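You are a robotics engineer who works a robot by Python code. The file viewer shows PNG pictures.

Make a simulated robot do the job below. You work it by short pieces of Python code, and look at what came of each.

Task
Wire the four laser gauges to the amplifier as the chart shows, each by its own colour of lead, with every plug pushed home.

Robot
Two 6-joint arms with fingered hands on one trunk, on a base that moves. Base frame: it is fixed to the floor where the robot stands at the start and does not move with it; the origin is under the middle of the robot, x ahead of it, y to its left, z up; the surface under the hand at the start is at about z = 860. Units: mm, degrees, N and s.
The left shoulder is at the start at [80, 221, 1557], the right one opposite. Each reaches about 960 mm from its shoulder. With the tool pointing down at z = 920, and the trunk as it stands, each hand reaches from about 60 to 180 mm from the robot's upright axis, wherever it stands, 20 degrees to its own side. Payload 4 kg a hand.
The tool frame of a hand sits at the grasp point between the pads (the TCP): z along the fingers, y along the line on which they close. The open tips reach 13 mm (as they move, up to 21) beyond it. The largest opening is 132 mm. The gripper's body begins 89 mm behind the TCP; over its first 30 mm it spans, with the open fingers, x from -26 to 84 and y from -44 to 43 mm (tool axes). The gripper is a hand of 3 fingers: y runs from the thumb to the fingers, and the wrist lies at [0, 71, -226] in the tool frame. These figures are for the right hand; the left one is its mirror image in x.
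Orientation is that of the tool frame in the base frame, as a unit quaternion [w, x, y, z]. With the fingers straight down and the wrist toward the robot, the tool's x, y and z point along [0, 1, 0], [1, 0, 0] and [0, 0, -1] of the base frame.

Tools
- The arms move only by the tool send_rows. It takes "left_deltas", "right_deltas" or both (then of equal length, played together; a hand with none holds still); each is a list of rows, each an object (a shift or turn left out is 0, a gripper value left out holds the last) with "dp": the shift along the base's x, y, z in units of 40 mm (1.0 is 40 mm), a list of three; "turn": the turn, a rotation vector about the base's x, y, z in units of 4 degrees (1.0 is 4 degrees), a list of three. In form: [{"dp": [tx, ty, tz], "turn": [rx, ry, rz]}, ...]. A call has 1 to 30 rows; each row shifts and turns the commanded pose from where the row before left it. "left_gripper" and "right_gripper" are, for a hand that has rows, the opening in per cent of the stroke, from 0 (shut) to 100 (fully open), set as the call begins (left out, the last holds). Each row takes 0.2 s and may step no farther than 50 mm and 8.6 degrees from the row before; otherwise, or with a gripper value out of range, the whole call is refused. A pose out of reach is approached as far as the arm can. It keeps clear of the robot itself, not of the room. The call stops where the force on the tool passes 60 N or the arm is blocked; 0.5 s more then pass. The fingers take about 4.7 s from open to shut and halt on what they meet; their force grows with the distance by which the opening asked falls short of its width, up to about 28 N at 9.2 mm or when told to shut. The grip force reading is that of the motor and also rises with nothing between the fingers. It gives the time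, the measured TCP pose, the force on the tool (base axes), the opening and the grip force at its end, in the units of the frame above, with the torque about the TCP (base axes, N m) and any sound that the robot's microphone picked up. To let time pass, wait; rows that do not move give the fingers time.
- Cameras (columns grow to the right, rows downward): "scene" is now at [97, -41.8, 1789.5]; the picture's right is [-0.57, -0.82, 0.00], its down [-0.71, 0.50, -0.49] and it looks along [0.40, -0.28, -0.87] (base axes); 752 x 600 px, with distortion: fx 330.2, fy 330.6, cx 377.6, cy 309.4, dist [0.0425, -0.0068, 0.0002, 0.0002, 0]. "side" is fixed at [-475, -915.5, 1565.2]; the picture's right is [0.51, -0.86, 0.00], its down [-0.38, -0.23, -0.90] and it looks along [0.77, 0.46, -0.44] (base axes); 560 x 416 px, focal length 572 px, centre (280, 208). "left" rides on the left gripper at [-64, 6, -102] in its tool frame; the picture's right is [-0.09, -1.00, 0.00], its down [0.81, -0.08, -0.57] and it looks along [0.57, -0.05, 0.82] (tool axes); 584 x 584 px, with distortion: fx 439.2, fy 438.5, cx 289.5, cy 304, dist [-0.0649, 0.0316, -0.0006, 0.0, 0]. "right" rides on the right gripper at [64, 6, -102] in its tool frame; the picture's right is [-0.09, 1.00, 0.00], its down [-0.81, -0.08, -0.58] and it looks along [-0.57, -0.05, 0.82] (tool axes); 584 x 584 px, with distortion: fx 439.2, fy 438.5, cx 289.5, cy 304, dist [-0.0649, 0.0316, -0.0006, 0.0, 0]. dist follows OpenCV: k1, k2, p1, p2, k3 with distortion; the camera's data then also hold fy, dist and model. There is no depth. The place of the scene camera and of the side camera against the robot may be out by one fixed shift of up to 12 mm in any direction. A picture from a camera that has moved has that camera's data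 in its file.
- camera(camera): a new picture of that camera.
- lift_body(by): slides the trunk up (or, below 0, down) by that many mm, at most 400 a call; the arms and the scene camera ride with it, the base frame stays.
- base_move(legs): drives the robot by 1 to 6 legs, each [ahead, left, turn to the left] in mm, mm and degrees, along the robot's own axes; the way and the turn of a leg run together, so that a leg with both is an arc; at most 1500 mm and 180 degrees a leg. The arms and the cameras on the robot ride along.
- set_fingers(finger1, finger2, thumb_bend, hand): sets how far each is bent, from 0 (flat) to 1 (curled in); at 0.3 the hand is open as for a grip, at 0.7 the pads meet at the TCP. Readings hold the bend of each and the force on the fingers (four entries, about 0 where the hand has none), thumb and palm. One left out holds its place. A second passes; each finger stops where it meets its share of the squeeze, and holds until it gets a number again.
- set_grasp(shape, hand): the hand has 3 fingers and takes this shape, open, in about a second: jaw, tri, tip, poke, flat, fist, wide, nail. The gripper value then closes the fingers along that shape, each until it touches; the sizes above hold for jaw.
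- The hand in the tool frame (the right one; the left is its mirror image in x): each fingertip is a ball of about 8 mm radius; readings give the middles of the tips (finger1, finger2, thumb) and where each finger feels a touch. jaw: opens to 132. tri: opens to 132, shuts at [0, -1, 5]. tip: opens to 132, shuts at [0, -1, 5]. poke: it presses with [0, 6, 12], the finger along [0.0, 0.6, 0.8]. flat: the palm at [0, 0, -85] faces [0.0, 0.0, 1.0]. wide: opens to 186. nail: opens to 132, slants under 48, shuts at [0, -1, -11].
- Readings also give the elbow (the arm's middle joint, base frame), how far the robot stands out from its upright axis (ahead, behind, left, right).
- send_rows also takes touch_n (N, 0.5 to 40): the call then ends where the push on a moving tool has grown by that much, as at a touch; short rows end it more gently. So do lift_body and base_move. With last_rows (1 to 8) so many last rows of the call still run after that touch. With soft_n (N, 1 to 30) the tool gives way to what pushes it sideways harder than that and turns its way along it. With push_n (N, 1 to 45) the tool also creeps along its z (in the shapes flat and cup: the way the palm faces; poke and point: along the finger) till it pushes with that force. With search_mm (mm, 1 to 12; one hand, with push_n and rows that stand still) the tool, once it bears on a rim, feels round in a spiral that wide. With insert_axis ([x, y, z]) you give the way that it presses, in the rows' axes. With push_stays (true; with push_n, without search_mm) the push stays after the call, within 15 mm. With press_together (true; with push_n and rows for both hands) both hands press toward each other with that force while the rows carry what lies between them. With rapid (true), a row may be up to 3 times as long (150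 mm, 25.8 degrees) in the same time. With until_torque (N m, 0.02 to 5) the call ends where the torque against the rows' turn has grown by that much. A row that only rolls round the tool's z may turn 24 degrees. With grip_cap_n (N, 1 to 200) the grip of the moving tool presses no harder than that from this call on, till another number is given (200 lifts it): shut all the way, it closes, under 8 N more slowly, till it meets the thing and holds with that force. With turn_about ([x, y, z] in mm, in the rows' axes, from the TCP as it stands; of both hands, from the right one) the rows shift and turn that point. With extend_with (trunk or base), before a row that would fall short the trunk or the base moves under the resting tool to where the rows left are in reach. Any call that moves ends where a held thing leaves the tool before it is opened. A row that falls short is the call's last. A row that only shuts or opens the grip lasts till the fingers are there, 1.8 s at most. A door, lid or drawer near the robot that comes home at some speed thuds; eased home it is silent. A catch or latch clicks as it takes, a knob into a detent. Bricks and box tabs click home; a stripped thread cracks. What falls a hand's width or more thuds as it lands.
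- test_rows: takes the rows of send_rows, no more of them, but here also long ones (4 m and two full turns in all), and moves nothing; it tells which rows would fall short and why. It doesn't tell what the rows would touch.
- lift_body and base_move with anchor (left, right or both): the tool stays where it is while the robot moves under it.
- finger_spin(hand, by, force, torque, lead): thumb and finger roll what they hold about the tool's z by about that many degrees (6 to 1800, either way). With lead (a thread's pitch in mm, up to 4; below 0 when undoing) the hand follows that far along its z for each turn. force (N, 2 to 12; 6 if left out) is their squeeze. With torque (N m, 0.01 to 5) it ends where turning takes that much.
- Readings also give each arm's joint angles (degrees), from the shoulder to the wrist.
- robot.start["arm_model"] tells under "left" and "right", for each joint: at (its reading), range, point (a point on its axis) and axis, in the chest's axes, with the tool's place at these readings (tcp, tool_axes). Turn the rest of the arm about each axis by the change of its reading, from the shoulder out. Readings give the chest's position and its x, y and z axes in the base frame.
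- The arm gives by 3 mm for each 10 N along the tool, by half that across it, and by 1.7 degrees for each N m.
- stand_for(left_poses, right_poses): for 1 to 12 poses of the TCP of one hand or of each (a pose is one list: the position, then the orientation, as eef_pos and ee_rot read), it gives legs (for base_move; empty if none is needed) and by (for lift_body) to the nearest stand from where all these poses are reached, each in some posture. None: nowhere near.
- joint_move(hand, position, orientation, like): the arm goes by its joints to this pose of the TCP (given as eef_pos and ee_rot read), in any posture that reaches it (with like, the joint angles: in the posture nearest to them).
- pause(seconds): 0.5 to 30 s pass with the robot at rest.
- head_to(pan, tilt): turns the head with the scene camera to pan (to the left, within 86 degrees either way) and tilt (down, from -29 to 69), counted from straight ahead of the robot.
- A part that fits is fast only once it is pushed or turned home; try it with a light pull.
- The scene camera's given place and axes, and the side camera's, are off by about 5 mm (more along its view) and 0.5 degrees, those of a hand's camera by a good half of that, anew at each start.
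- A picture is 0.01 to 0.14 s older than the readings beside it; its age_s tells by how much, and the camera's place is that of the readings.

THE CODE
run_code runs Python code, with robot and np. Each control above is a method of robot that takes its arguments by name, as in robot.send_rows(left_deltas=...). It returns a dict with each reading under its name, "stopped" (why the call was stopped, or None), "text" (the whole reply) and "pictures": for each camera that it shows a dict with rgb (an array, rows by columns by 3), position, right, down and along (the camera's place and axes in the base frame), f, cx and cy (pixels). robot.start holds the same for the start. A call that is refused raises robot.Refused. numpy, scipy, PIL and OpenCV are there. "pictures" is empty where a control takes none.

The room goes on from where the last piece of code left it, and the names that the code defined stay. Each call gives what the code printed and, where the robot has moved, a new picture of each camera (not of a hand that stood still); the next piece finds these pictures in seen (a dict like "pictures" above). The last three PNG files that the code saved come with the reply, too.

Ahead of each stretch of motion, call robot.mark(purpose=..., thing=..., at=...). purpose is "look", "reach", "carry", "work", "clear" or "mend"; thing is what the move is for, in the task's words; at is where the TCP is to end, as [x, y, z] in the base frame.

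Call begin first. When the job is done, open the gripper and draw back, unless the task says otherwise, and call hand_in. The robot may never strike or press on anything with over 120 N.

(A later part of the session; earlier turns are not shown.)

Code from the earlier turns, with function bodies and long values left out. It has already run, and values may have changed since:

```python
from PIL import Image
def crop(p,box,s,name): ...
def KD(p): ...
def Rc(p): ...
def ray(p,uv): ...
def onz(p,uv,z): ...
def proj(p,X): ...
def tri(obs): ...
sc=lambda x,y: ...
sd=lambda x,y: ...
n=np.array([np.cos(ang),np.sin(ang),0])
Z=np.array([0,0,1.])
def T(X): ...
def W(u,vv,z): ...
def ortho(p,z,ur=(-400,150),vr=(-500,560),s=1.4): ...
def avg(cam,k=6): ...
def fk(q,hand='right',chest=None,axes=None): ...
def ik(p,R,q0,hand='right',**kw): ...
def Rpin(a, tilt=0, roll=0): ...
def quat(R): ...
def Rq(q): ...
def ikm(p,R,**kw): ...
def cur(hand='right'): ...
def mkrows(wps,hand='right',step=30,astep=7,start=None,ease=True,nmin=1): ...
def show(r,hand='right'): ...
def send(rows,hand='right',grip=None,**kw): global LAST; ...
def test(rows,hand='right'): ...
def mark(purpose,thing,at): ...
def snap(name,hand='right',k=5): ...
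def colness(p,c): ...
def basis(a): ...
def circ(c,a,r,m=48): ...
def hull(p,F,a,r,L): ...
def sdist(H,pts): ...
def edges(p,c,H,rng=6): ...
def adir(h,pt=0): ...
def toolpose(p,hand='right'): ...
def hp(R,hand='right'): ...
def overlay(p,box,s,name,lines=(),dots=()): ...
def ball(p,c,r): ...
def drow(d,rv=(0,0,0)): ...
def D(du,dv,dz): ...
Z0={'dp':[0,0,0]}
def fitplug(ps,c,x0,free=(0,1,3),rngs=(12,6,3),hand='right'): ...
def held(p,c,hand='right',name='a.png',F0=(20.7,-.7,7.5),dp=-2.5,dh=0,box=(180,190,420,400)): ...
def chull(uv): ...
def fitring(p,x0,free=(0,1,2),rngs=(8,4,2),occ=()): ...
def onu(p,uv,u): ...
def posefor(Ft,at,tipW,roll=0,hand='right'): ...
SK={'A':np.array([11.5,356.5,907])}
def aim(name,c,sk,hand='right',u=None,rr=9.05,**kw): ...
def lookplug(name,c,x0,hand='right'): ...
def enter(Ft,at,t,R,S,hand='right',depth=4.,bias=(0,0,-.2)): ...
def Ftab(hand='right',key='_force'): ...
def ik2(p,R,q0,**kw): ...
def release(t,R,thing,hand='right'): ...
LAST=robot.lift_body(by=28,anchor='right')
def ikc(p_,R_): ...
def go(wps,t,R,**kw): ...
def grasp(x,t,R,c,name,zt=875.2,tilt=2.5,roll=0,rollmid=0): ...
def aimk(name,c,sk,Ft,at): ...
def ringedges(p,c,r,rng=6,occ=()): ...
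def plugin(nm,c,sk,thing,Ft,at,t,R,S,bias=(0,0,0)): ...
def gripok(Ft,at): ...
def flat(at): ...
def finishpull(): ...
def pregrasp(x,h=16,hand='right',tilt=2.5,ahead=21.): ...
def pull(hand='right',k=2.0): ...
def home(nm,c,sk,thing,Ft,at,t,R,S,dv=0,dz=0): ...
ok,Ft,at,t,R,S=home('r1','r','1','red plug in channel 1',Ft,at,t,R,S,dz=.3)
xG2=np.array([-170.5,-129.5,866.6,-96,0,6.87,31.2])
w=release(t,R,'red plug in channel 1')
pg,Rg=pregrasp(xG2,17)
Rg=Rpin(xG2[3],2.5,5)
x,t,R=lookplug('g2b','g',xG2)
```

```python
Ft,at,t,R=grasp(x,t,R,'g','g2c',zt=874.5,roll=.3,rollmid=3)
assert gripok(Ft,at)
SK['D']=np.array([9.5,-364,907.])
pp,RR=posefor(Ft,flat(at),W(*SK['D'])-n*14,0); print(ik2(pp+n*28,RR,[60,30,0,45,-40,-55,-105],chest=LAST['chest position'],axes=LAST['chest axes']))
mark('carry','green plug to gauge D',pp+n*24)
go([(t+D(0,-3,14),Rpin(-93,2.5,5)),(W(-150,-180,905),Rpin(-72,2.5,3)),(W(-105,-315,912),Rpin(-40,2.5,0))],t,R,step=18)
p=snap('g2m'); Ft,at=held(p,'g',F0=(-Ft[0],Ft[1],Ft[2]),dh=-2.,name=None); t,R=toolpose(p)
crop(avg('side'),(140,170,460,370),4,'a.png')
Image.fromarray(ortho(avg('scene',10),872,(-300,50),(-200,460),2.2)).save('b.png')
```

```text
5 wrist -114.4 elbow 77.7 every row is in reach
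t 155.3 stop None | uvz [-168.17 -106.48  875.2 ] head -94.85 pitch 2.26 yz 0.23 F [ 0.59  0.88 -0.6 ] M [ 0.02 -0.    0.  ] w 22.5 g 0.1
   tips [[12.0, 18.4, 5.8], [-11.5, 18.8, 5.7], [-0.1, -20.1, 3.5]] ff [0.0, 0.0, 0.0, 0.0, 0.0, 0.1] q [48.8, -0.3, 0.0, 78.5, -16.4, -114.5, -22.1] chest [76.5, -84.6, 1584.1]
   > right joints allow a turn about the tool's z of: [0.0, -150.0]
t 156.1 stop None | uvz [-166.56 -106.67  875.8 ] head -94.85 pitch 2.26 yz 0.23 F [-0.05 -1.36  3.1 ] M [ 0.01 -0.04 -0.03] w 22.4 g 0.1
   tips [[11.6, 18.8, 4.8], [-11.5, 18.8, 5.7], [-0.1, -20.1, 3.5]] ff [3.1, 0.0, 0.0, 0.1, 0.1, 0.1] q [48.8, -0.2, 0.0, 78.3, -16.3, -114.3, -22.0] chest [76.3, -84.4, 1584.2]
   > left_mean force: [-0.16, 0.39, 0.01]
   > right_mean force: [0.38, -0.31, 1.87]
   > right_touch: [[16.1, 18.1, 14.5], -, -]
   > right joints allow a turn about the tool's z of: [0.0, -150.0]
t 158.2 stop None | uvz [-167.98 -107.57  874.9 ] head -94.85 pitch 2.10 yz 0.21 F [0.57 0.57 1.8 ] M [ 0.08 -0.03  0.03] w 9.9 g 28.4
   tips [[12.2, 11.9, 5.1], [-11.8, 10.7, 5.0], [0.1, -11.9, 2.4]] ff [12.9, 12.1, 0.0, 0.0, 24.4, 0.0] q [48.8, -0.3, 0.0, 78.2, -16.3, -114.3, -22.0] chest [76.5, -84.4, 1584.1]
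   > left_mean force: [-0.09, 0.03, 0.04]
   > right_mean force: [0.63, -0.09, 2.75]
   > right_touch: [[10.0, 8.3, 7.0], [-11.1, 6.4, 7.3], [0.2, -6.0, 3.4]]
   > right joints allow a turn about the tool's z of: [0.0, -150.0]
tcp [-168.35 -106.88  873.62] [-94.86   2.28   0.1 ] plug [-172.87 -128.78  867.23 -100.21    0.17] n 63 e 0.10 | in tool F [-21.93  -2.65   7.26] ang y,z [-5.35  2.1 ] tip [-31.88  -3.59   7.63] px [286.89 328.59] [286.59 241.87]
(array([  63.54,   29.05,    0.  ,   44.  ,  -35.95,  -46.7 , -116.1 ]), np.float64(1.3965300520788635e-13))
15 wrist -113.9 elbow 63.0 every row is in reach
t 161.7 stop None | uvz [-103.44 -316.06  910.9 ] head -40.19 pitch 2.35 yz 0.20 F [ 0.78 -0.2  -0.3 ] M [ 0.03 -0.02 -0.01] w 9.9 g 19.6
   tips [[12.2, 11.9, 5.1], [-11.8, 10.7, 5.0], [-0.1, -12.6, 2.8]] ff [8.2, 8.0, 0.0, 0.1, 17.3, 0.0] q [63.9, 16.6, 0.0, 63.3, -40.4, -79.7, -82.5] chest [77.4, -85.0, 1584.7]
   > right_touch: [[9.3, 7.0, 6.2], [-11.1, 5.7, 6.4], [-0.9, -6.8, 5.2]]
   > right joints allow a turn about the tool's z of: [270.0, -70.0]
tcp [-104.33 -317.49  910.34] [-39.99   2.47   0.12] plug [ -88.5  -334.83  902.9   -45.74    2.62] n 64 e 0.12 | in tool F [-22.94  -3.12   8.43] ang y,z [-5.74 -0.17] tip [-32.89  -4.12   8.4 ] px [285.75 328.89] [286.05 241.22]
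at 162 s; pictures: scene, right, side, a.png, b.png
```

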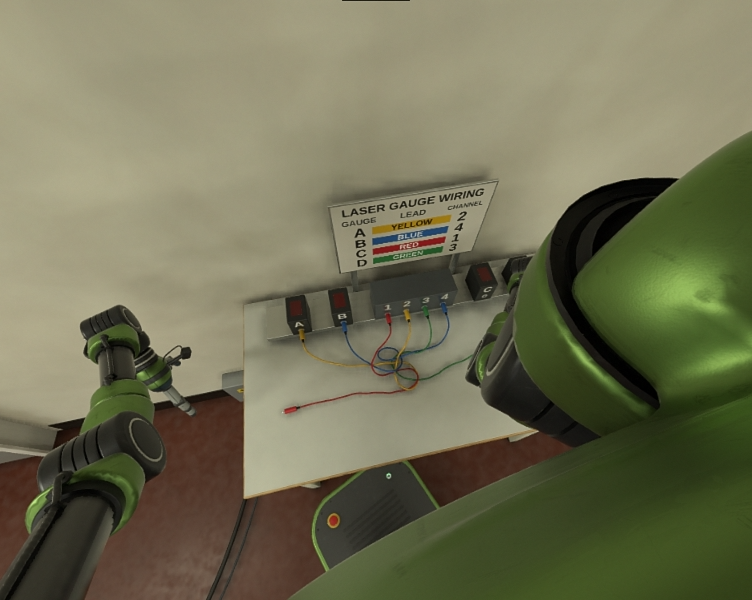

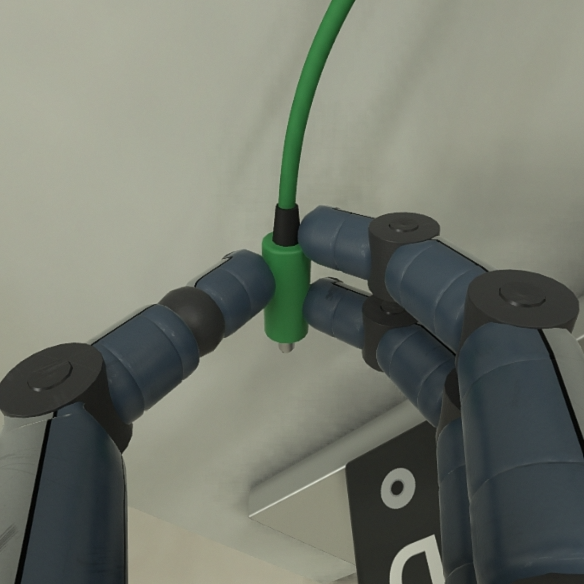

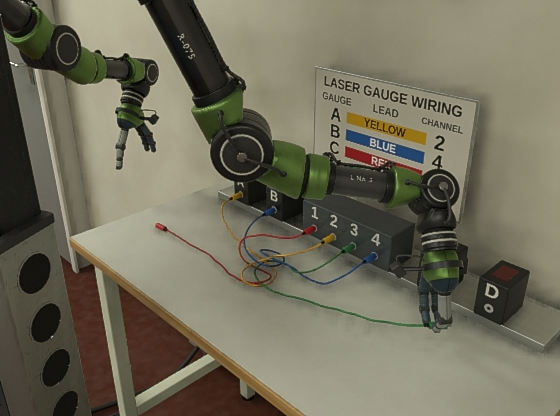

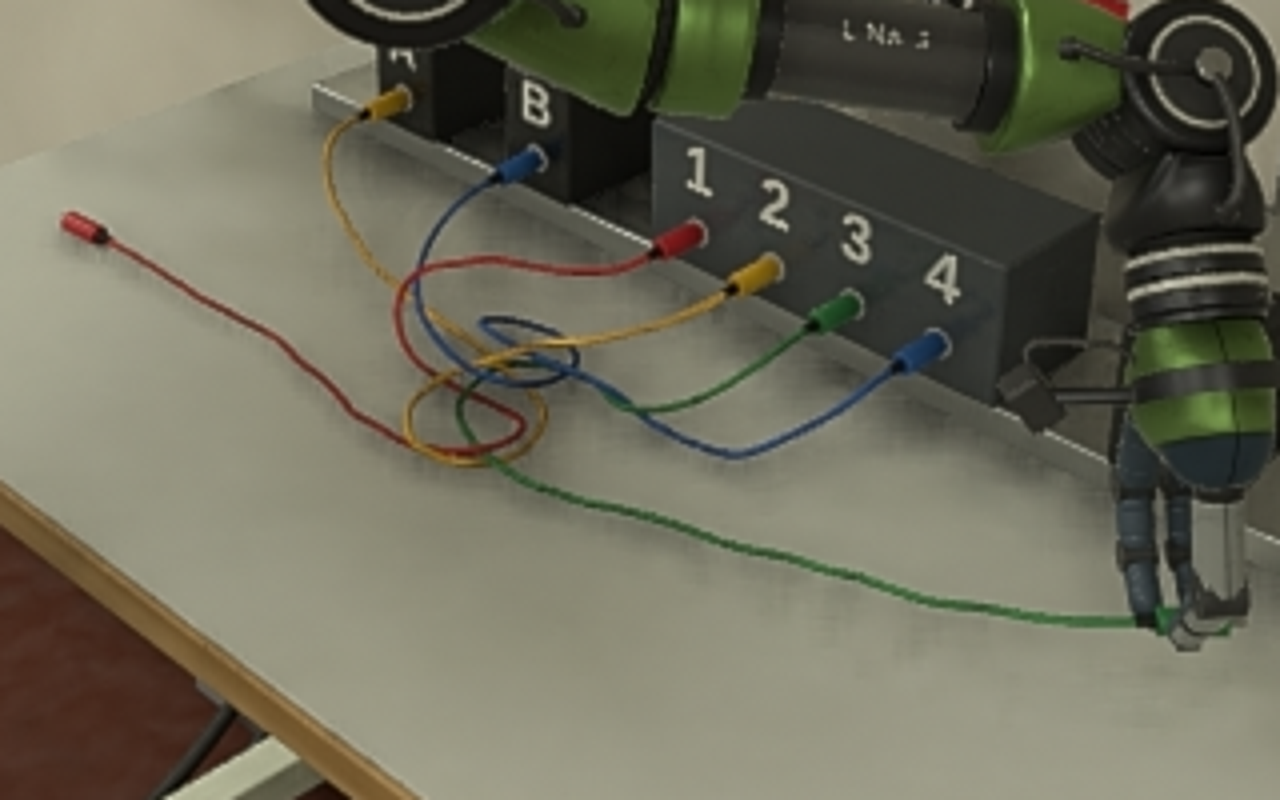

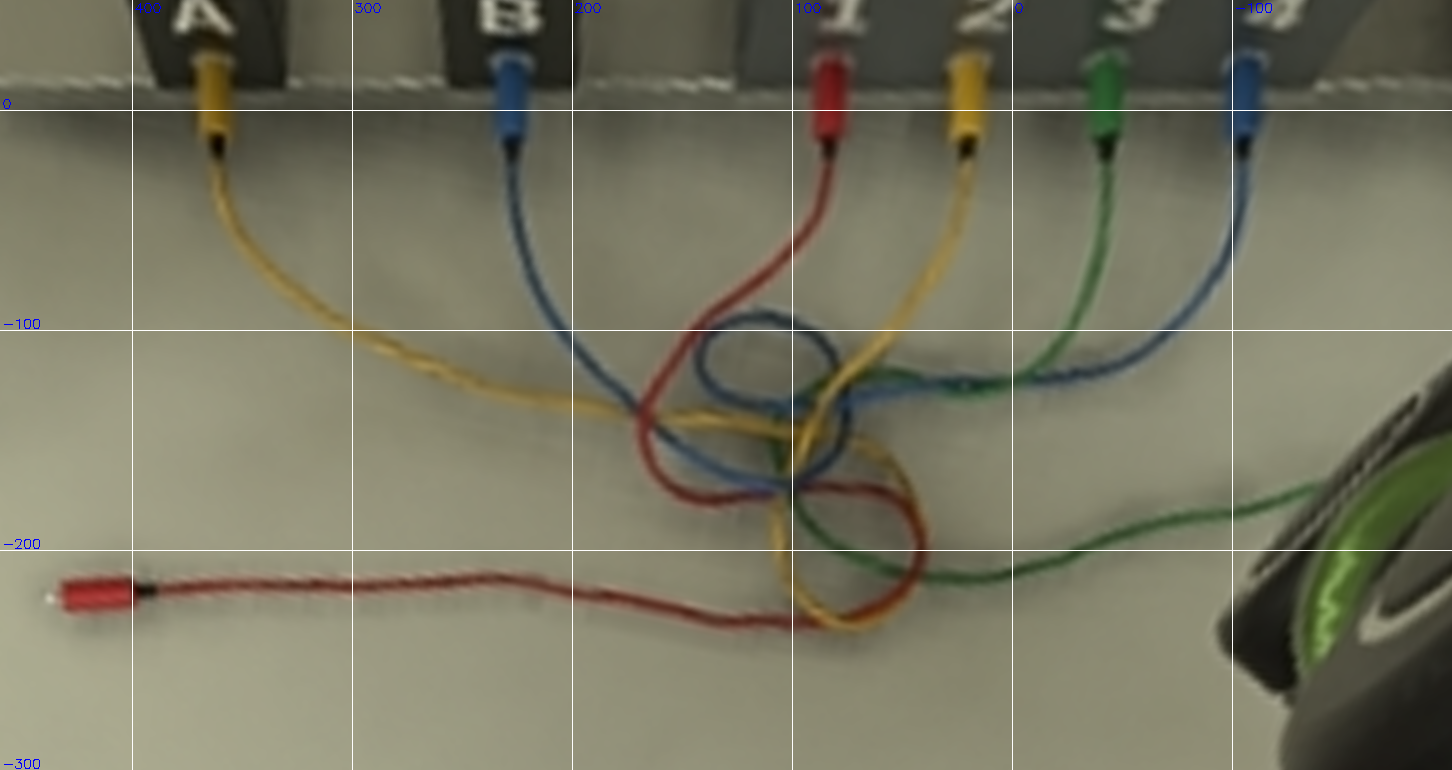

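```python
xs=fitring(p,np.r_[onu(p,(397.5,488),10),9.05],rngs=(4,3,2))[0]; print(xs)
SK['D']=(xs[:3]+SK['D'])/2
Ft=np.array([-22.3,-3.05,7.6])
pp,RR=posefor(Ft,flat(at),W(*SK['D'])-n*14,0)
go([(pp+D(-14,2,0),Rpin(2,2)),(pp,RR)],t,R,step=16)
Ft,at,t,R,S=aimk('g2d','g',SK['D'],Ft,at); print(T(t)-T(S))
```

```text
[   8.24 -363.47  908.01    9.05]
9 wrist -77.9 elbow 52.6 every row is in reach
t 163.9 stop None | uvz [ -37.28 -360.87  916.1 ] head 5.69 pitch 1.83 yz 0.15 F [ 0.24  0.27 -1.5 ] M [-0.02 -0.01 -0.01] w 9.6 g 19.3
   tips [[12.2, 11.9, 5.1], [-12.5, 10.1, 4.8], [-0.1, -12.6, 2.8]] ff [7.9, 8.1, 0.0, 0.0, 16.9, 0.0] q [65.8, 23.1, 0.0, 54.2, -32.5, -49.1, -122.6] chest [77.6, -85.1, 1584.7]
   > right_touch: [[8.0, 7.3, 6.1], [-11.0, 4.6, 7.1], [-0.9, -6.7, 4.5]]
   > right joints allow a turn about the tool's z of: [50.0, -30.0]
tcp [ -37.71 -362.39  915.42] [ 5.77  1.75 -0.15] plug [ -14.45 -363.51  908.12   -0.78    2.26] n 62 e 0.09 | in tool F [-22.8   -3.43   8.01] ang y,z [-6.55 -0.5 ] tip [-32.74  -4.57   7.93] px [284.75 329.44] [286.48 241.29]
ring [   9.17 -363.99  908.  ] 90 0.1 | socket - tip [13.62 -0.34 -0.51]
[-46.88   1.59   7.42]
at 164 s; pictures: scene, right, side, a.png
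```

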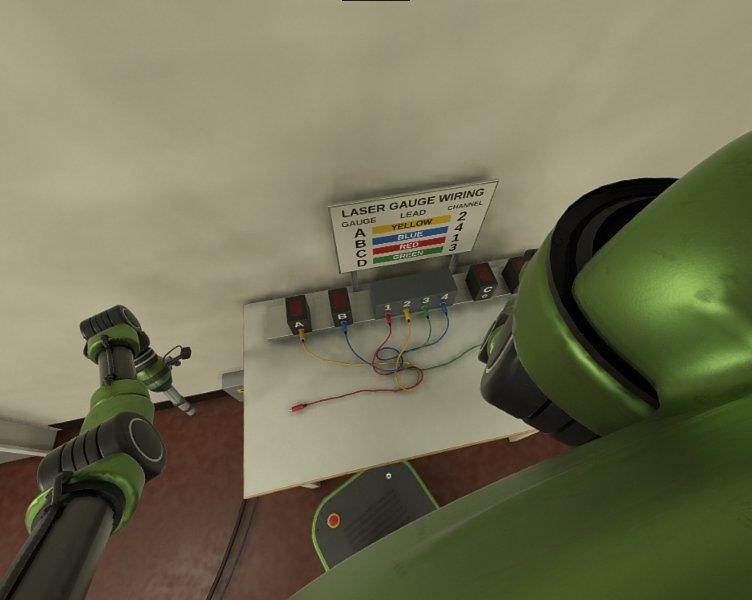

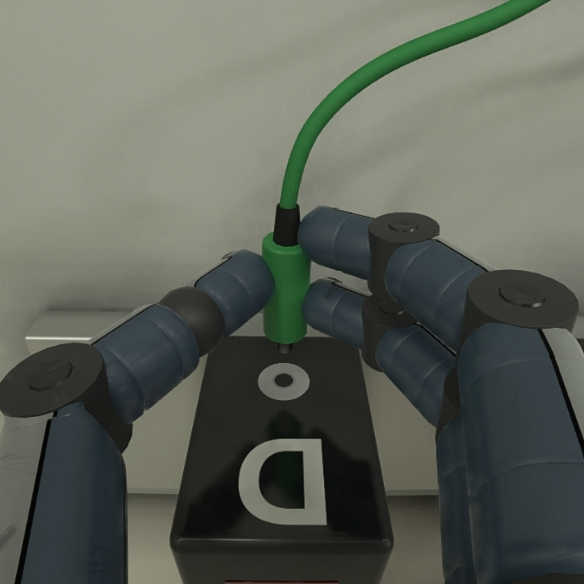

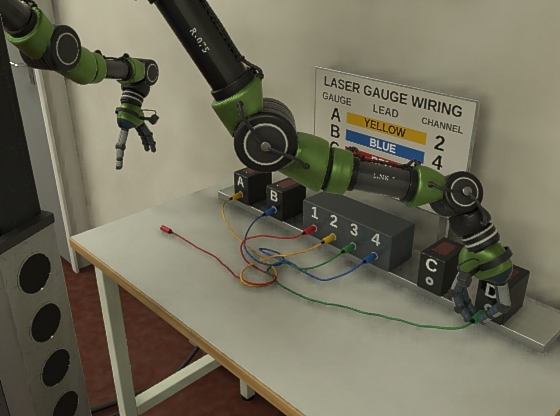

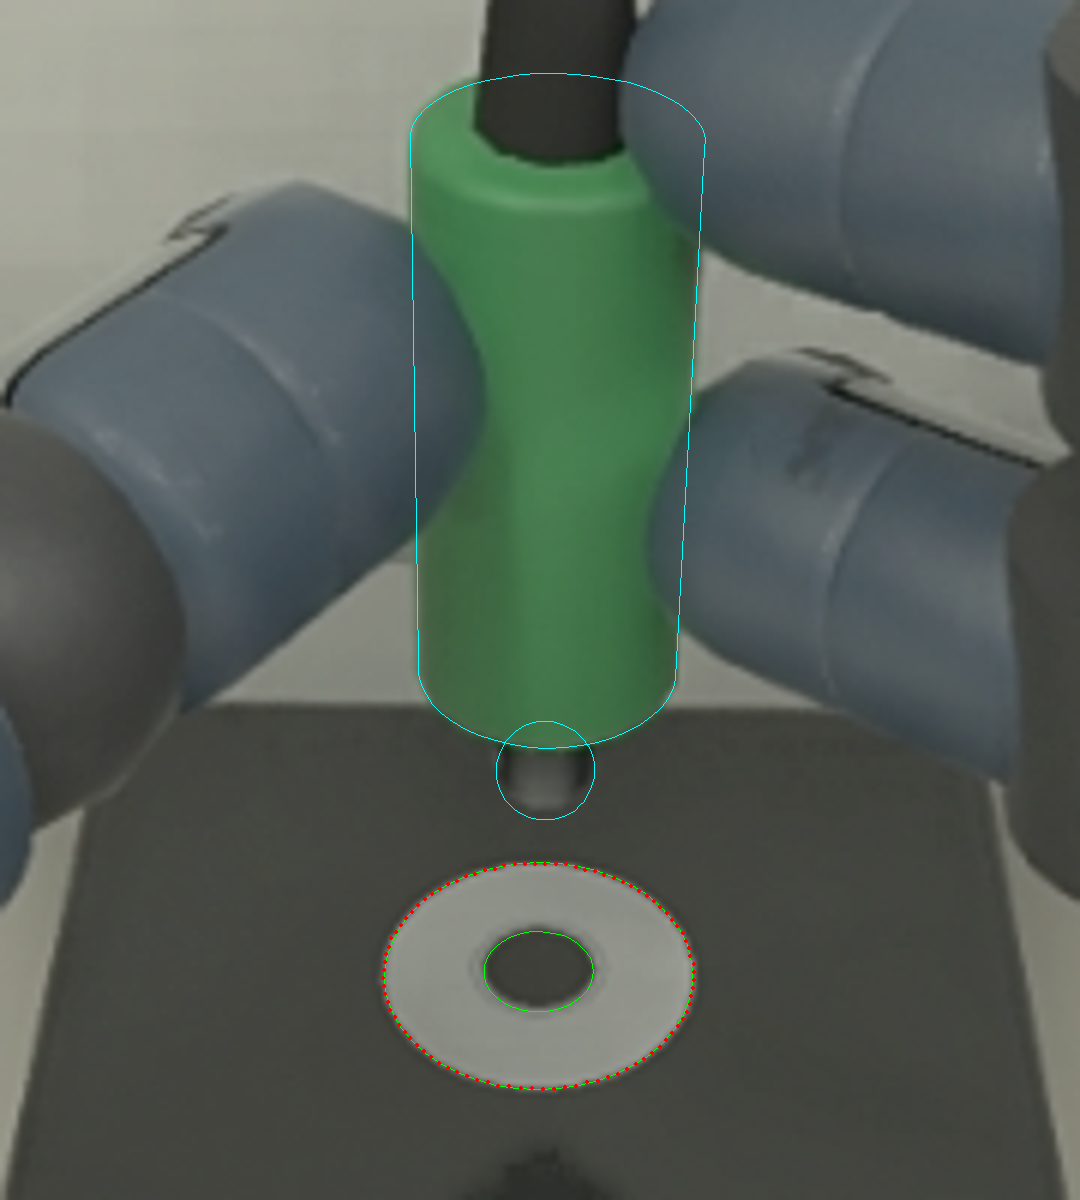

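```python
def plugin(nm,c,sk,thing,Ft,at,t,R,S,bias=(0,0,0)):
    SK[sk]=T(S); d0=T(S)-T(t+R@(Ft+at*10))
    mark('work','push home the '+thing,t+D(d0[0]+10,d0[1],d0[2]))
    enter(Ft,at,t,R,S,bias=bias)
    Ft,at,t,R,S=aimk(nm+'_in',c,SK[sk],Ft,at); print(T(t)-T(S))
    d=T(S)-T(t+R@(Ft+at*10))
    if d[0]>-1.3 or np.hypot(d[1],d[2])>1.5: print('NOT IN?'); return False,Ft,at,t,R,S
    return home(nm,c,sk,thing,Ft,at,t,R,S,dz=.2)
ok,Ft,at,t,R,S=plugin('g2','g','D','green plug in gauge D',Ft,flat(at),t,R,S,bias=(0,0,-.5)); print(ok)
Image.fromarray(ortho(avg('scene',10),872,(-300,50),(-200,460),2.2)).save('b.png')
```

```text
t 166.6 stop None | uvz [ -19.96 -362.1   914.2 ] head 6.38 pitch 1.73 yz -0.10 F [-0.52  0.79 -1.  ] M [ 0.01 -0.02  0.  ] w 9.2 g 19.5
   tips [[11.6, 11.2, 4.7], [-12.5, 10.1, 4.8], [0.1, -12.6, 3.2]] ff [7.5, 7.6, 0.1, 0.1, 15.9, 0.0] q [64.7, 25.9, 0.0, 49.7, -33.6, -47.9, -120.5] chest [77.3, -85.1, 1584.7]
   > right_touch: [[8.2, 6.8, 5.7], [-11.1, 4.7, 7.9], [-1.4, -6.3, 5.6]]
   > right joints allow a turn about the tool's z of: [40.0, -30.0]
tcp [ -20.4  -363.05  912.77] [ 6.25  1.8  -0.08] plug [   2.63 -364.27  905.47   -0.34    2.12] n 61 e 0.07 | in tool F [-22.52  -3.71   8.02] ang y,z [-6.58 -0.32] tip [-32.45  -4.85   7.97] px [283.79 328.8 ] [285.46 240.61]
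ring [  10.29 -364.29  906.57] 64 0.09 | socket - tip [-2.34  0.04  0.73]
[-30.68   1.24   6.2 ]
t 169.7 stop None | uvz [ -11.88 -360.96  913.8 ] head 6.15 pitch 1.25 yz 0.21 F [-8.43  0.52  1.3 ] M [-0.03  0.02 -0.01] w 9.5 g 27.5
   tips [[12.6, 11.2, 3.7], [-12.5, 10.1, 4.8], [0.1, -12.6, 3.2]] ff [13.0, 11.9, 0.1, 0.0, 25.9, 0.1] q [63.8, 28.2, 0.0, 45.8, -35.0, -47.6, -118.5] chest [76.8, -84.1, 1584.4]
   > right_touch: [[8.7, 7.6, 5.9], [-11.3, 5.8, 6.5], [-1.1, -7.3, 4.9]]
   > right joints allow a turn about the tool's z of: [30.0, -30.0]
   > heard: snap
tcp [ -13.59 -362.41  912.43] [6.13 1.18 0.1 ] plug [   9.23 -364.16  905.46   -1.58    2.6 ] n 61 e 0.15 | in tool F [-22.35  -4.2    7.43] ang y,z [-7.7  -1.45] tip [-32.26  -5.54   7.17] px [282.19 329.67] [285.85 240.3 ]
ring [   8.05 -364.2   907.23] 43 0.05 | socket - tip [-11.16   0.23   1.31]
t 171.1 stop None | uvz [ -12.93 -361.66  915.6 ] head 6.27 pitch 1.60 yz 0.12 F [-0.13  0.48  1.  ] M [ 0.02 -0.01 -0.03] w 9.4 g 19.5
   tips [[12.6, 11.2, 3.7], [-12.5, 10.1, 4.8], [0.1, -12.6, 3.2]] ff [8.0, 8.4, 0.0, 0.0, 16.9, 0.0] q [64.1, 27.5, 0.0, 47.1, -34.4, -47.6, -119.3] chest [78.7, -85.9, 1583.7]
   > left_mean force: [-0.16, -0.51, 0.17]
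   > right_mean force: [-0.53, 1.27, 0.37]
   > right_touch: [[9.1, 7.8, 5.6], [-11.0, 4.9, 6.8], [-1.6, -7.1, 5.1]]
   > right joints allow a turn about the tool's z of: [40.0, -30.0]
t 172.1 stop None | uvz [ -13.39 -361.88  915.7 ] head 6.38 pitch 1.72 yz 0.02 F [2.84 0.97 0.  ] M [-0.01 -0.03  0.04] w 9.3 g 28.4
   tips [[11.9, 10.0, 3.9], [-12.5, 10.1, 4.8], [0.0, -12.1, 2.7]] ff [11.2, 11.9, 0.1, 0.1, 21.7, 0.1] q [64.1, 27.2, 0.0, 47.6, -34.2, -47.6, -119.5] chest [79.2, -86.3, 1583.7]
   > left_mean force: [-0.14, -0.2, 0.05]
   > right_mean force: [3.09, 0.35, -0.07]
   > right_touch: [[8.0, 6.4, 5.4], [-11.5, 5.2, 6.4], [-1.1, -6.6, 4.5]]
   > right joints allow a turn about the tool's z of: [40.0, -30.0]
pull 2.868225421150512
tcp [ -12.58 -362.15  914.04] [ 6.37  1.77 -0.09] plug [  11.11 -363.68  906.8    -1.35    2.53] n 58 e 0.12 | in tool F [-23.14  -4.13   7.96] ang y,z [-7.72 -0.76] tip [-33.05  -5.48   7.83] px [282.65 330.53] [286.37 242.51]
ring [   9.89 -363.65  908.24] 42 0.05 | socket - tip [-11.2    0.26   1.  ]
True
at 172 s; pictures: scene, right, side, a.png, b.png
```

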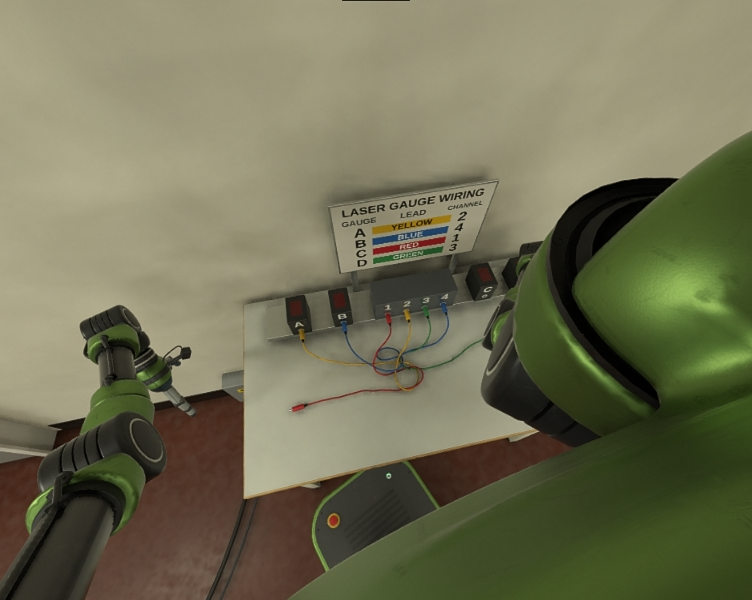

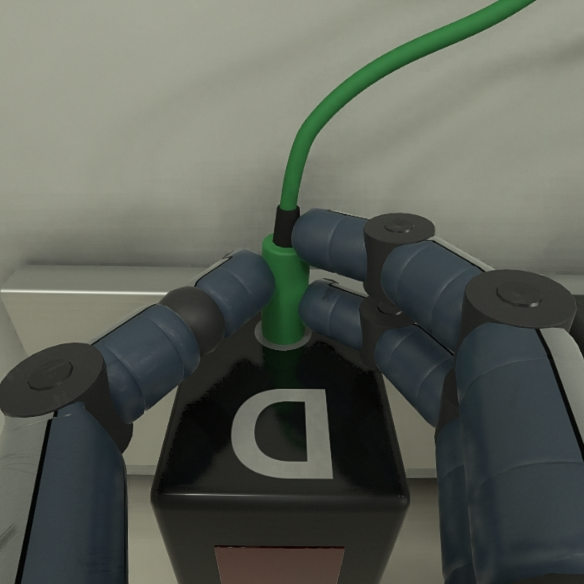

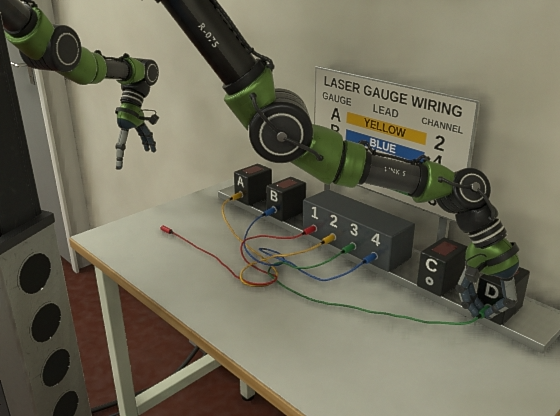

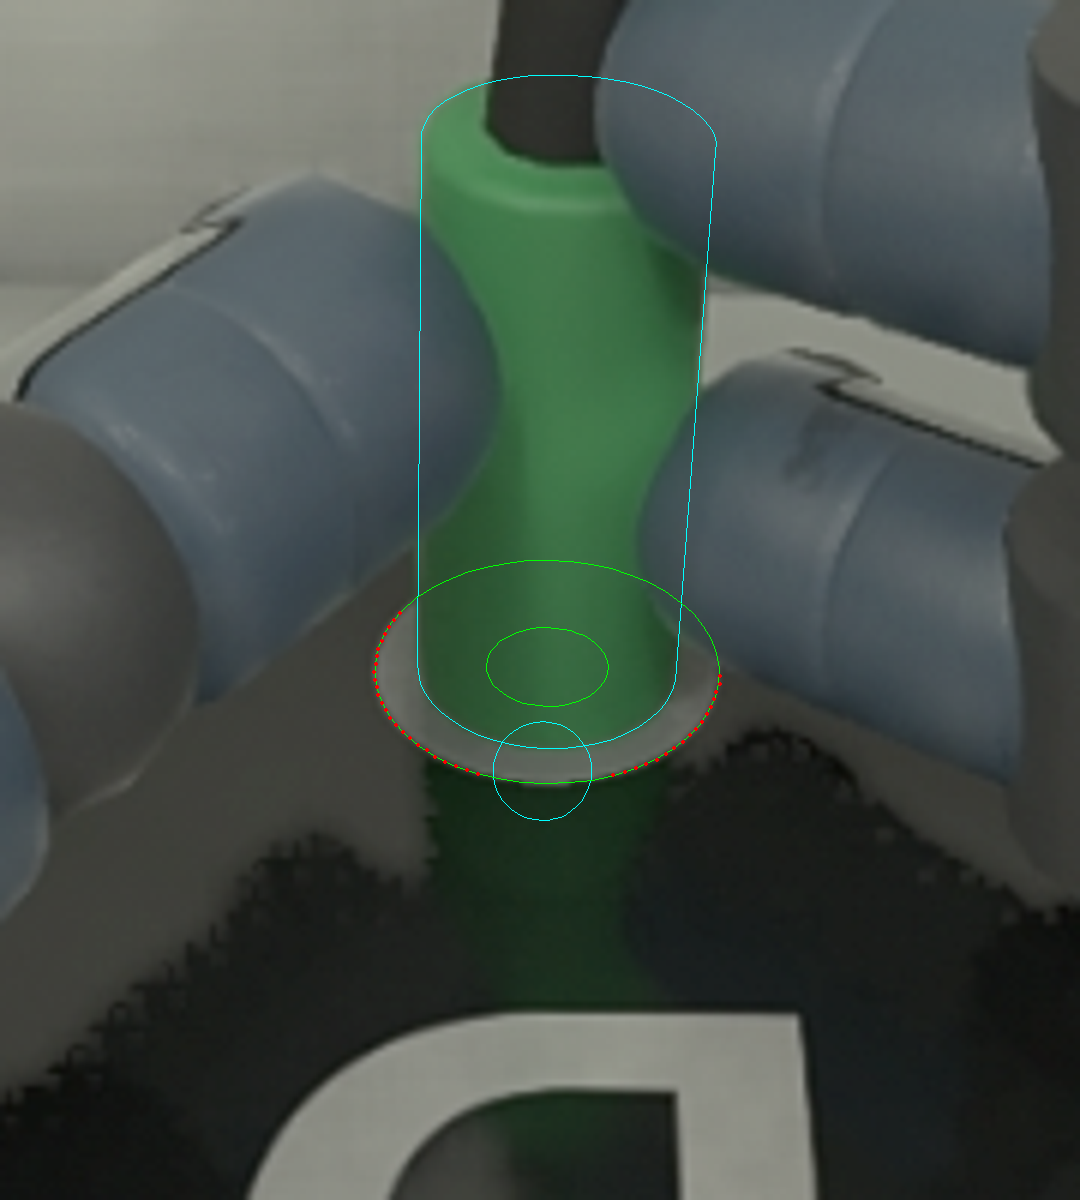

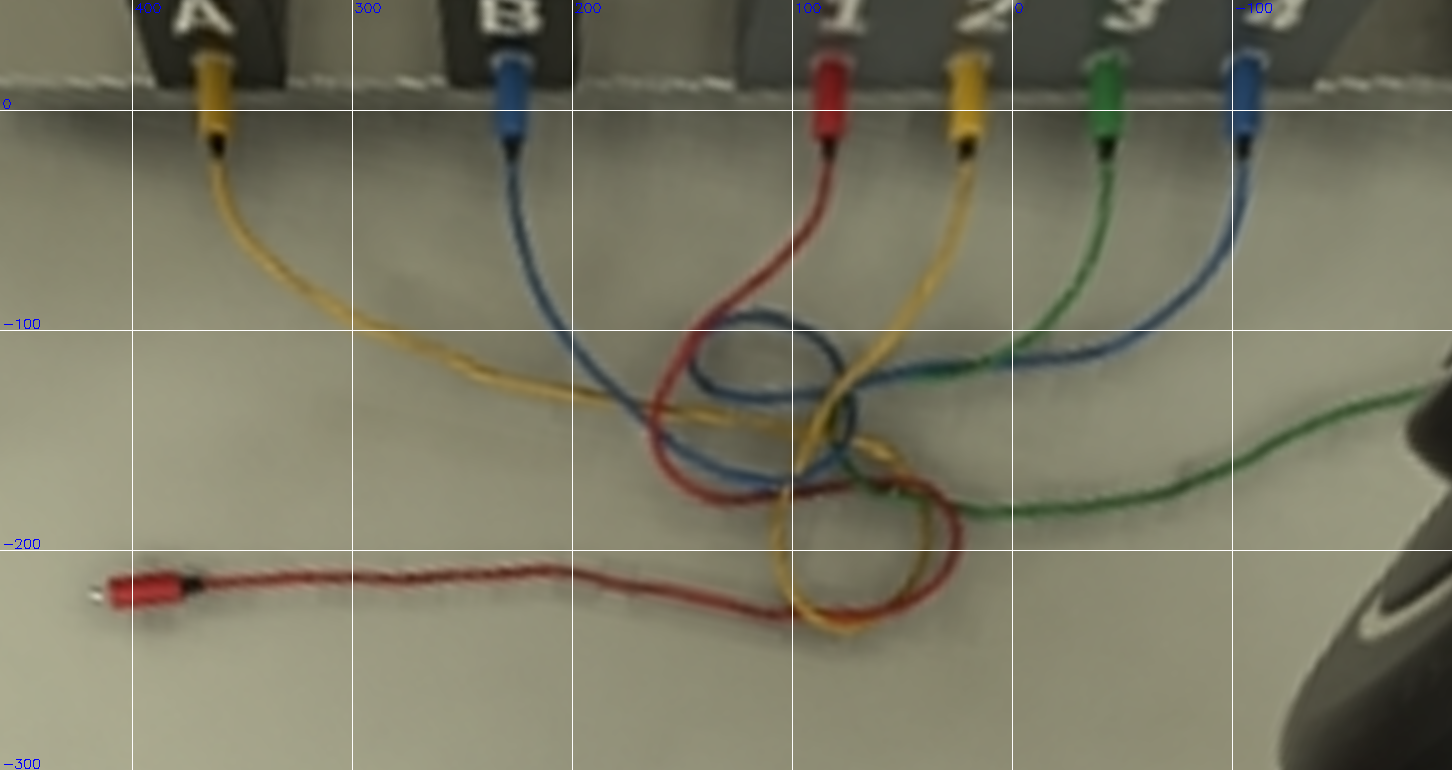

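```python
xR2=np.array([-209.5,410,866.6,95,0,6.87,31.2])
w=release(t,R,'green plug in gauge D')
def pregrasp(x,h=16,hand='right',tilt=2.5,ahead=20.7):
    R=Rpin(x[3],tilt); return W(*x[:3])-R@np.array([-ahead,-.7,7.7])+Z*h,R
pg,Rg=pregrasp(xR2,18)
mark('reach','red lead, second plug',pg-Z*18)
go(w+[(W(-85,-290,962),Rpin(12,2.5)),(W(-165,100,965),Rpin(58,2.5)),(pg+D(0,-20,22),Rpin(92,2.5)),(pg,Rg)],t,R,step=33)
x,t,R=lookplug('r2b','r',xR2)
```

```text
t 174.5 stop None | uvz [ -14.6  -360.86  915.3 ] head 6.27 pitch 1.60 yz 0.12 F [ 0.86 -0.49  0.4 ] M [0.03 0.02 0.01] w 25.3 g 0.2
   tips [[11.6, 21.2, 5.0], [-10.9, 21.2, 5.6], [0.1, -21.6, 4.4]] ff [0.1, 0.1, 0.0, 0.0, 0.1, 0.0] q [64.1, 27.0, 0.0, 48.1, -34.2, -48.0, -119.6] chest [78.6, -86.4, 1583.7]
   > right joints allow a turn about the tool's z of: [40.0, -30.0]
28 wrist -72.7 elbow 50.9 right hand would fall short: row 15, 16, 17, 18, 19, 20, 21, 22, 23, 24, 25, 26, 27, 28 (row 15: the arm would meet the robot's body; short by 17.0 mm and 2.0 degrees; another posture of the arm reaches the last pose; with extend_with the robot looks for a place from which the rows are in reach)
Traceback (most recent call last):
  File "code51", line 8, in <module>
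    go(w+[(W(-85,-290,962),Rpin(12,2.5)),(W(-165,100,965),Rpin(58,2.5)),(pg+D(0,-20,22),Rpin(92,2.5)),(pg,Rg)],t,R,step=33)
    ~~^^^^^^^^^^^^^^^^^^^^^^^^^^^^^^^^^^^^^^^^^^^^^^^^^^^^^^^^^^^^^^^^^^^^^^^^^^^^^^^^^^^^^^^^^^^^^^^^^^^^^^^^^^^^^^^^^^^^^
  File "code28", line 11, in go
    assert r.startswith('every') and lo>-115.6
           ^^^^^^^^^^^^^^^^^^^^^^^^^^^^^^^^^^^
AssertionError
at 174 s; pictures: scene, right, side
```

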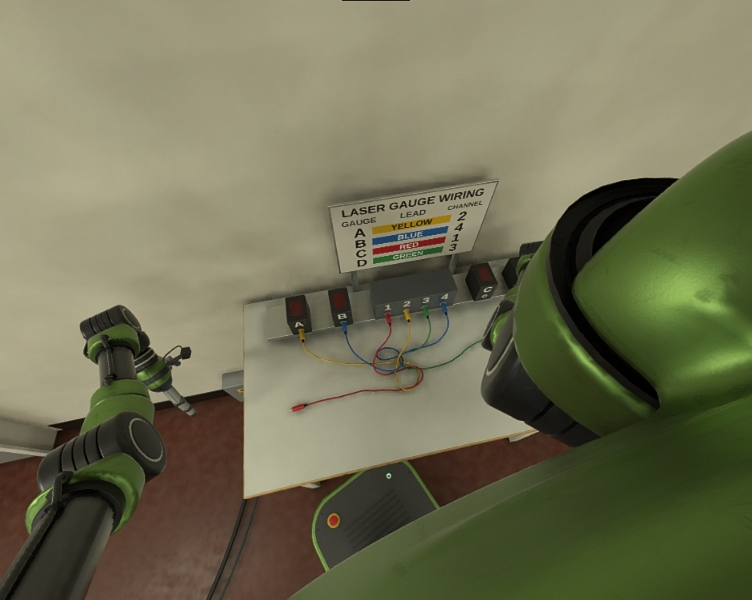

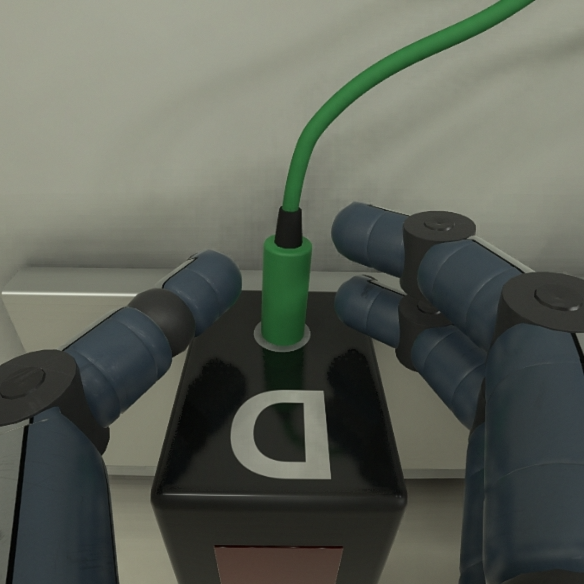

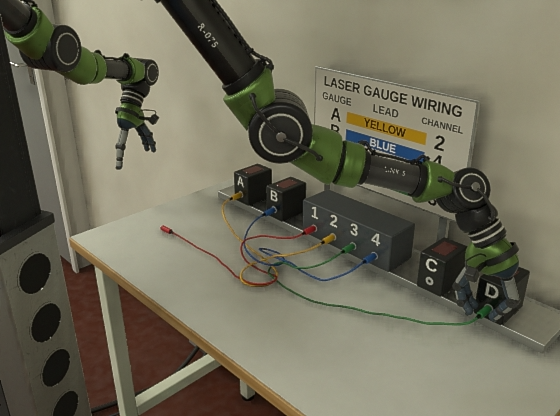

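```python
snap('g2_open')
go(w+[(W(-70,-300,960),Rpin(6,2.5)),(W(-85,0,962),Rpin(15,2.5)),(W(-115,230,950),Rpin(50,2.5)),(pg+D(10,-14,22),Rpin(90,2.5)),(pg,Rg)],t,R,step=34)
x,t,R=lookplug('r2b','r',xR2)
```

```text
28 wrist -84.0 elbow 51.1 every row is in reach
t 181.3 stop None | uvz [-209.48  390.2   892.3 ] head 95.03 pitch 2.19 yz 0.11 F [-0.22 -1.1  -0.1 ] M [ 0.01 -0.02 -0.01] w 25.3 g 0.0
   tips [[11.6, 21.2, 5.0], [-10.9, 21.2, 5.6], [0.1, -21.6, 4.4]] ff [0.0, 0.0, 0.0, 0.0, 0.0, 0.0] q [-42.7, -2.7, 0.0, 84.0, -37.8, -63.0, -106.5] chest [77.2, -83.7, 1584.6]
   > right joints allow a turn about the tool's z of: [300.0, -40.0]
tcp [-210.1   390.84  892.93] [95.08  2.12  0.07] plug [-207.85  411.58  866.6    95.11] 120 0.22 free z [-207.87  410.42  868.21   95.12] 0.07
at 181 s; pictures: scene, right, side, a.png
```

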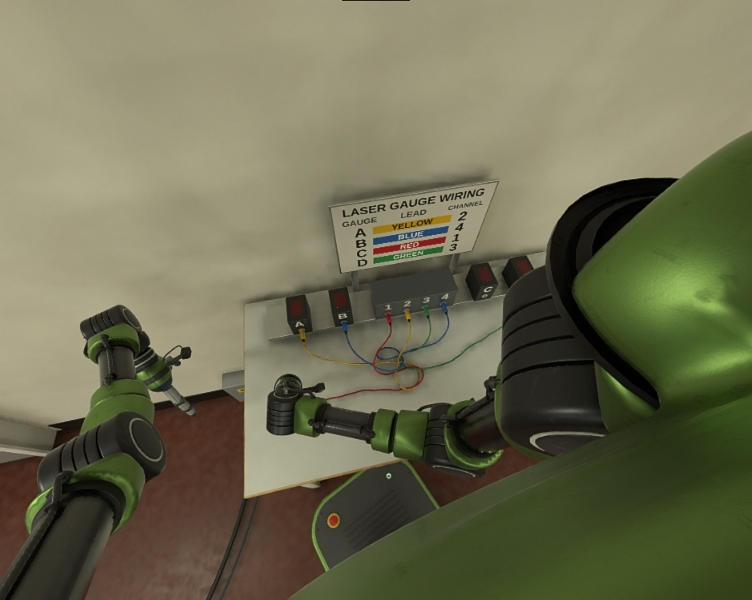

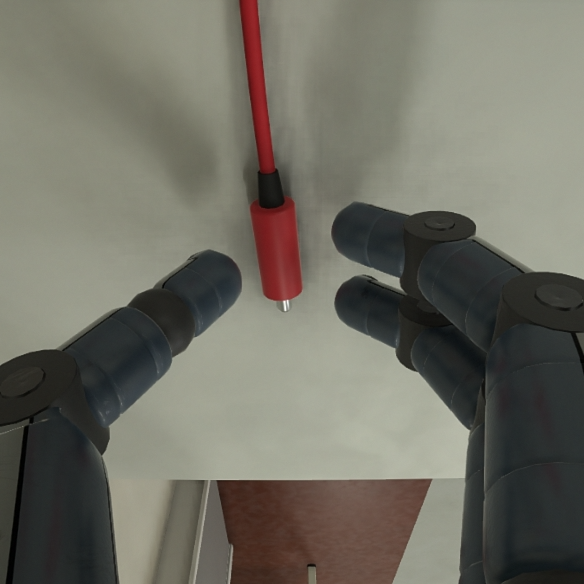

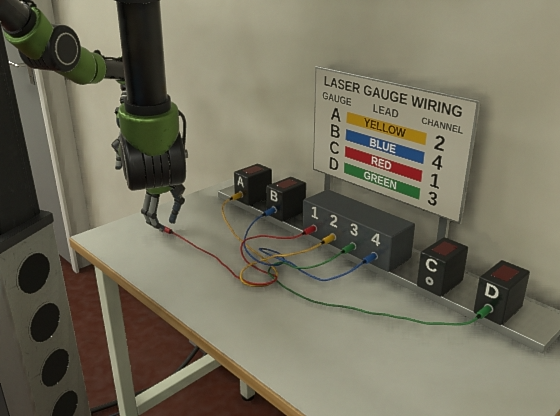

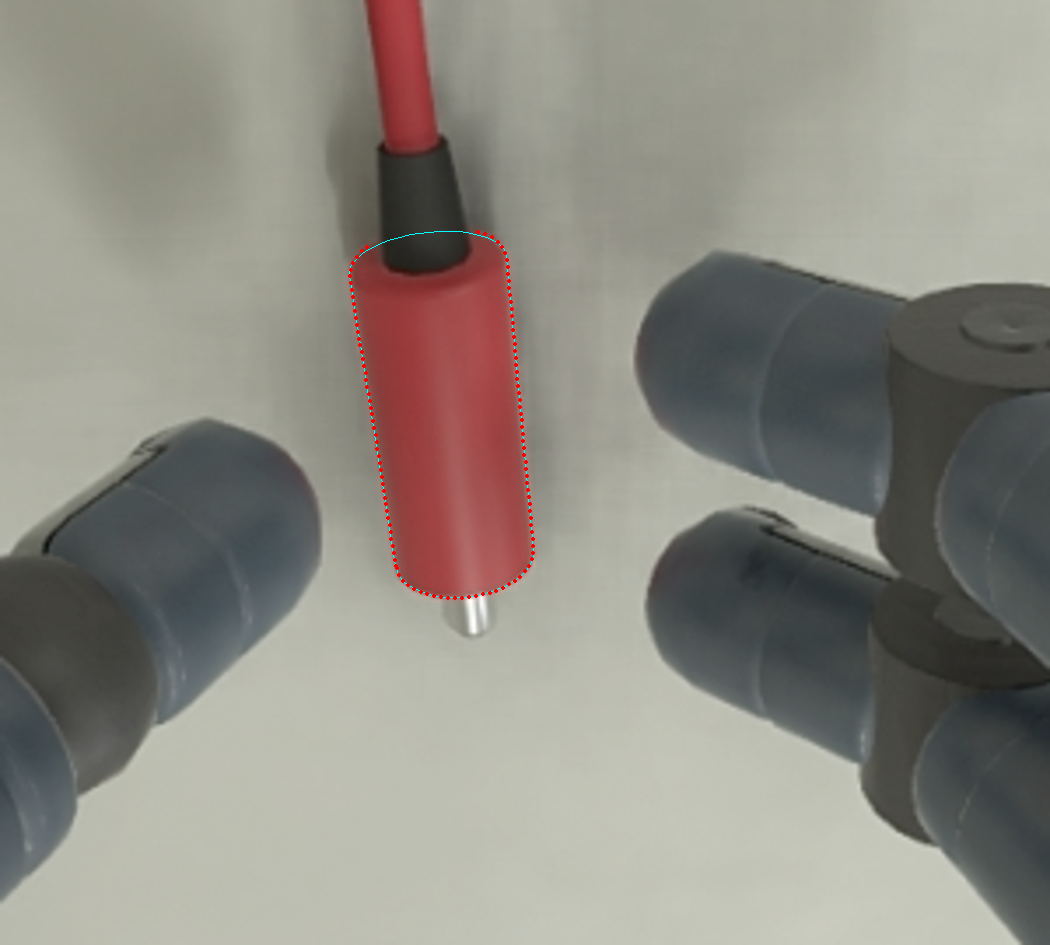

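```python
x[1]=410.7
Ft,at,t,R=grasp(x,t,R,'r','r2c',zt=875.6,roll=0,rollmid=0)
assert gripok(Ft,at)
SK['C']=np.array([10,-233.8,907.2])
pp,RR=posefor(Ft,flat(at),W(*SK['C'])-n*14,0)
mark('carry','red plug to gauge C',pp+n*24)
go([(t+Z*22,Rpin(92,2.5)),(W(-170,310,938),Rpin(38,2.5)),(W(-128,110,958),Rpin(3,2.5,2)),(W(-115,-120,940),Rpin(-22,2.5))],t,R,step=24)
p=snap('r2m'); Ft,at=held(p,'r',F0=(-Ft[0],Ft[1],Ft[2]),dh=-2.,name=None); t,R=toolpose(p)
crop(avg('side'),(180,170,500,370),4,'a.png')
```

```text
6 wrist -62.5 elbow 79.5 every row is in reach
t 182.9 stop None | uvz [-208.02  388.63  876.  ] head 95.12 pitch 2.60 yz 0.06 F [ 0.33  0.3  -0.2 ] M [ 0.01 -0.04 -0.01] w 21.7 g 0.1
   tips [[12.1, 19.0, 5.7], [-12.2, 19.0, 4.5], [0.1, -19.9, 3.9]] ff [0.0, 0.0, 0.0, 0.0, 0.1, 0.1] q [-42.1, -2.2, 0.0, 80.5, -38.6, -59.9, -104.7] chest [77.3, -83.7, 1584.6]
   > right joints allow a turn about the tool's z of: [300.0, -40.0]
t 183.7 stop None | uvz [-206.39  389.48  873.5 ] head 95.12 pitch 2.60 yz 0.06 F [-0.82 -0.02  3.9 ] M [-0.07  0.05  0.02] w 22.4 g 0.0
   tips [[12.1, 19.0, 5.7], [-12.2, 19.0, 4.5], [0.1, -19.9, 3.9]] ff [3.3, 0.0, 0.1, 0.1, 0.4, 0.1] q [-42.0, -2.1, 0.0, 80.2, -38.6, -59.8, -104.6] chest [76.7, -83.7, 1584.7]
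   > left_mean force: [0.11, 0.04, 0.01]
   > right_mean force: [-0.41, 0.06, 1.67]
   > right_touch: [[16.1, 18.0, 14.4], -, [5.1, -20.7, 14.9]]
   > right joints allow a turn about the tool's z of: [300.0, -40.0]
t 185.5 stop None | uvz [-206.32  389.61  873.1 ] head 95.12 pitch 2.58 yz 0.23 F [-1.14  0.    3.6 ] M [-0.05  0.04 -0.03] w 10.2 g 28.4
   tips [[12.2, 13.5, 4.6], [-11.9, 11.4, 4.9], [0.3, -10.5, 2.5]] ff [15.9, 12.4, 0.0, 0.1, 25.5, 0.0] q [-42.0, -2.1, 0.0, 80.1, -38.6, -59.8, -104.6] chest [76.8, -83.6, 1584.6]
   > left_mean force: [-0.06, -0.07, -0.02]
   > right_mean force: [-0.65, 0.23, 3.75]
   > right_touch: [[10.5, 8.6, 8.4], [-10.8, 6.9, 5.7], [-0.2, -4.7, 4.3]]
   > right joints allow a turn about the tool's z of: [300.0, -40.0]
tcp [-205.51  389.08  872.98] [95.05  2.57 -0.1 ] plug [-206.73  410.16  866.67   92.46    0.98] n 63 e 0.09 | in tool F [-20.8   -0.63   7.26] ang y,z [-2.58  1.59] tip [-30.79  -1.08   7.54] px [292.95 325.33] [288.06 237.19]
29 wrist -102.9 elbow 80.8 every row is in reach
t 191.8 stop None | uvz [-116.59 -119.91  940.5 ] head -21.63 pitch 2.46 yz 0.21 F [-0.01  0.41 -0.1 ] M [ 0.   -0.05 -0.04] w 10.1 g 27.5
   tips [[11.3, 11.5, 5.1], [-11.9, 10.8, 4.0], [-0.2, -9.9, 3.0]] ff [12.1, 11.4, 0.1, 0.1, 25.3, 0.0] q [40.9, -5.9, 0.0, 95.6, -39.8, -90.2, -85.3] chest [76.9, -84.5, 1584.0]
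   > right_touch: [[10.2, 7.6, 5.7], [-11.2, 6.0, 5.9], [0.0, -6.5, 5.3]]
   > right joints allow a turn about the tool's z of: [40.0, -70.0]
tcp [-118.76 -119.83  940.77] [-21.69   2.33   0.09] plug [ -98.59 -129.46  933.4   -24.53    3.68] n 57 e 0.10 | in tool F [-21.98  -1.5    8.27] ang y,z [-2.83 -1.36] tip [-31.97  -2.     8.03] px [290.51 326.5 ] [285.83 237.02]
at 192 s; pictures: scene, right, side, a.png
```

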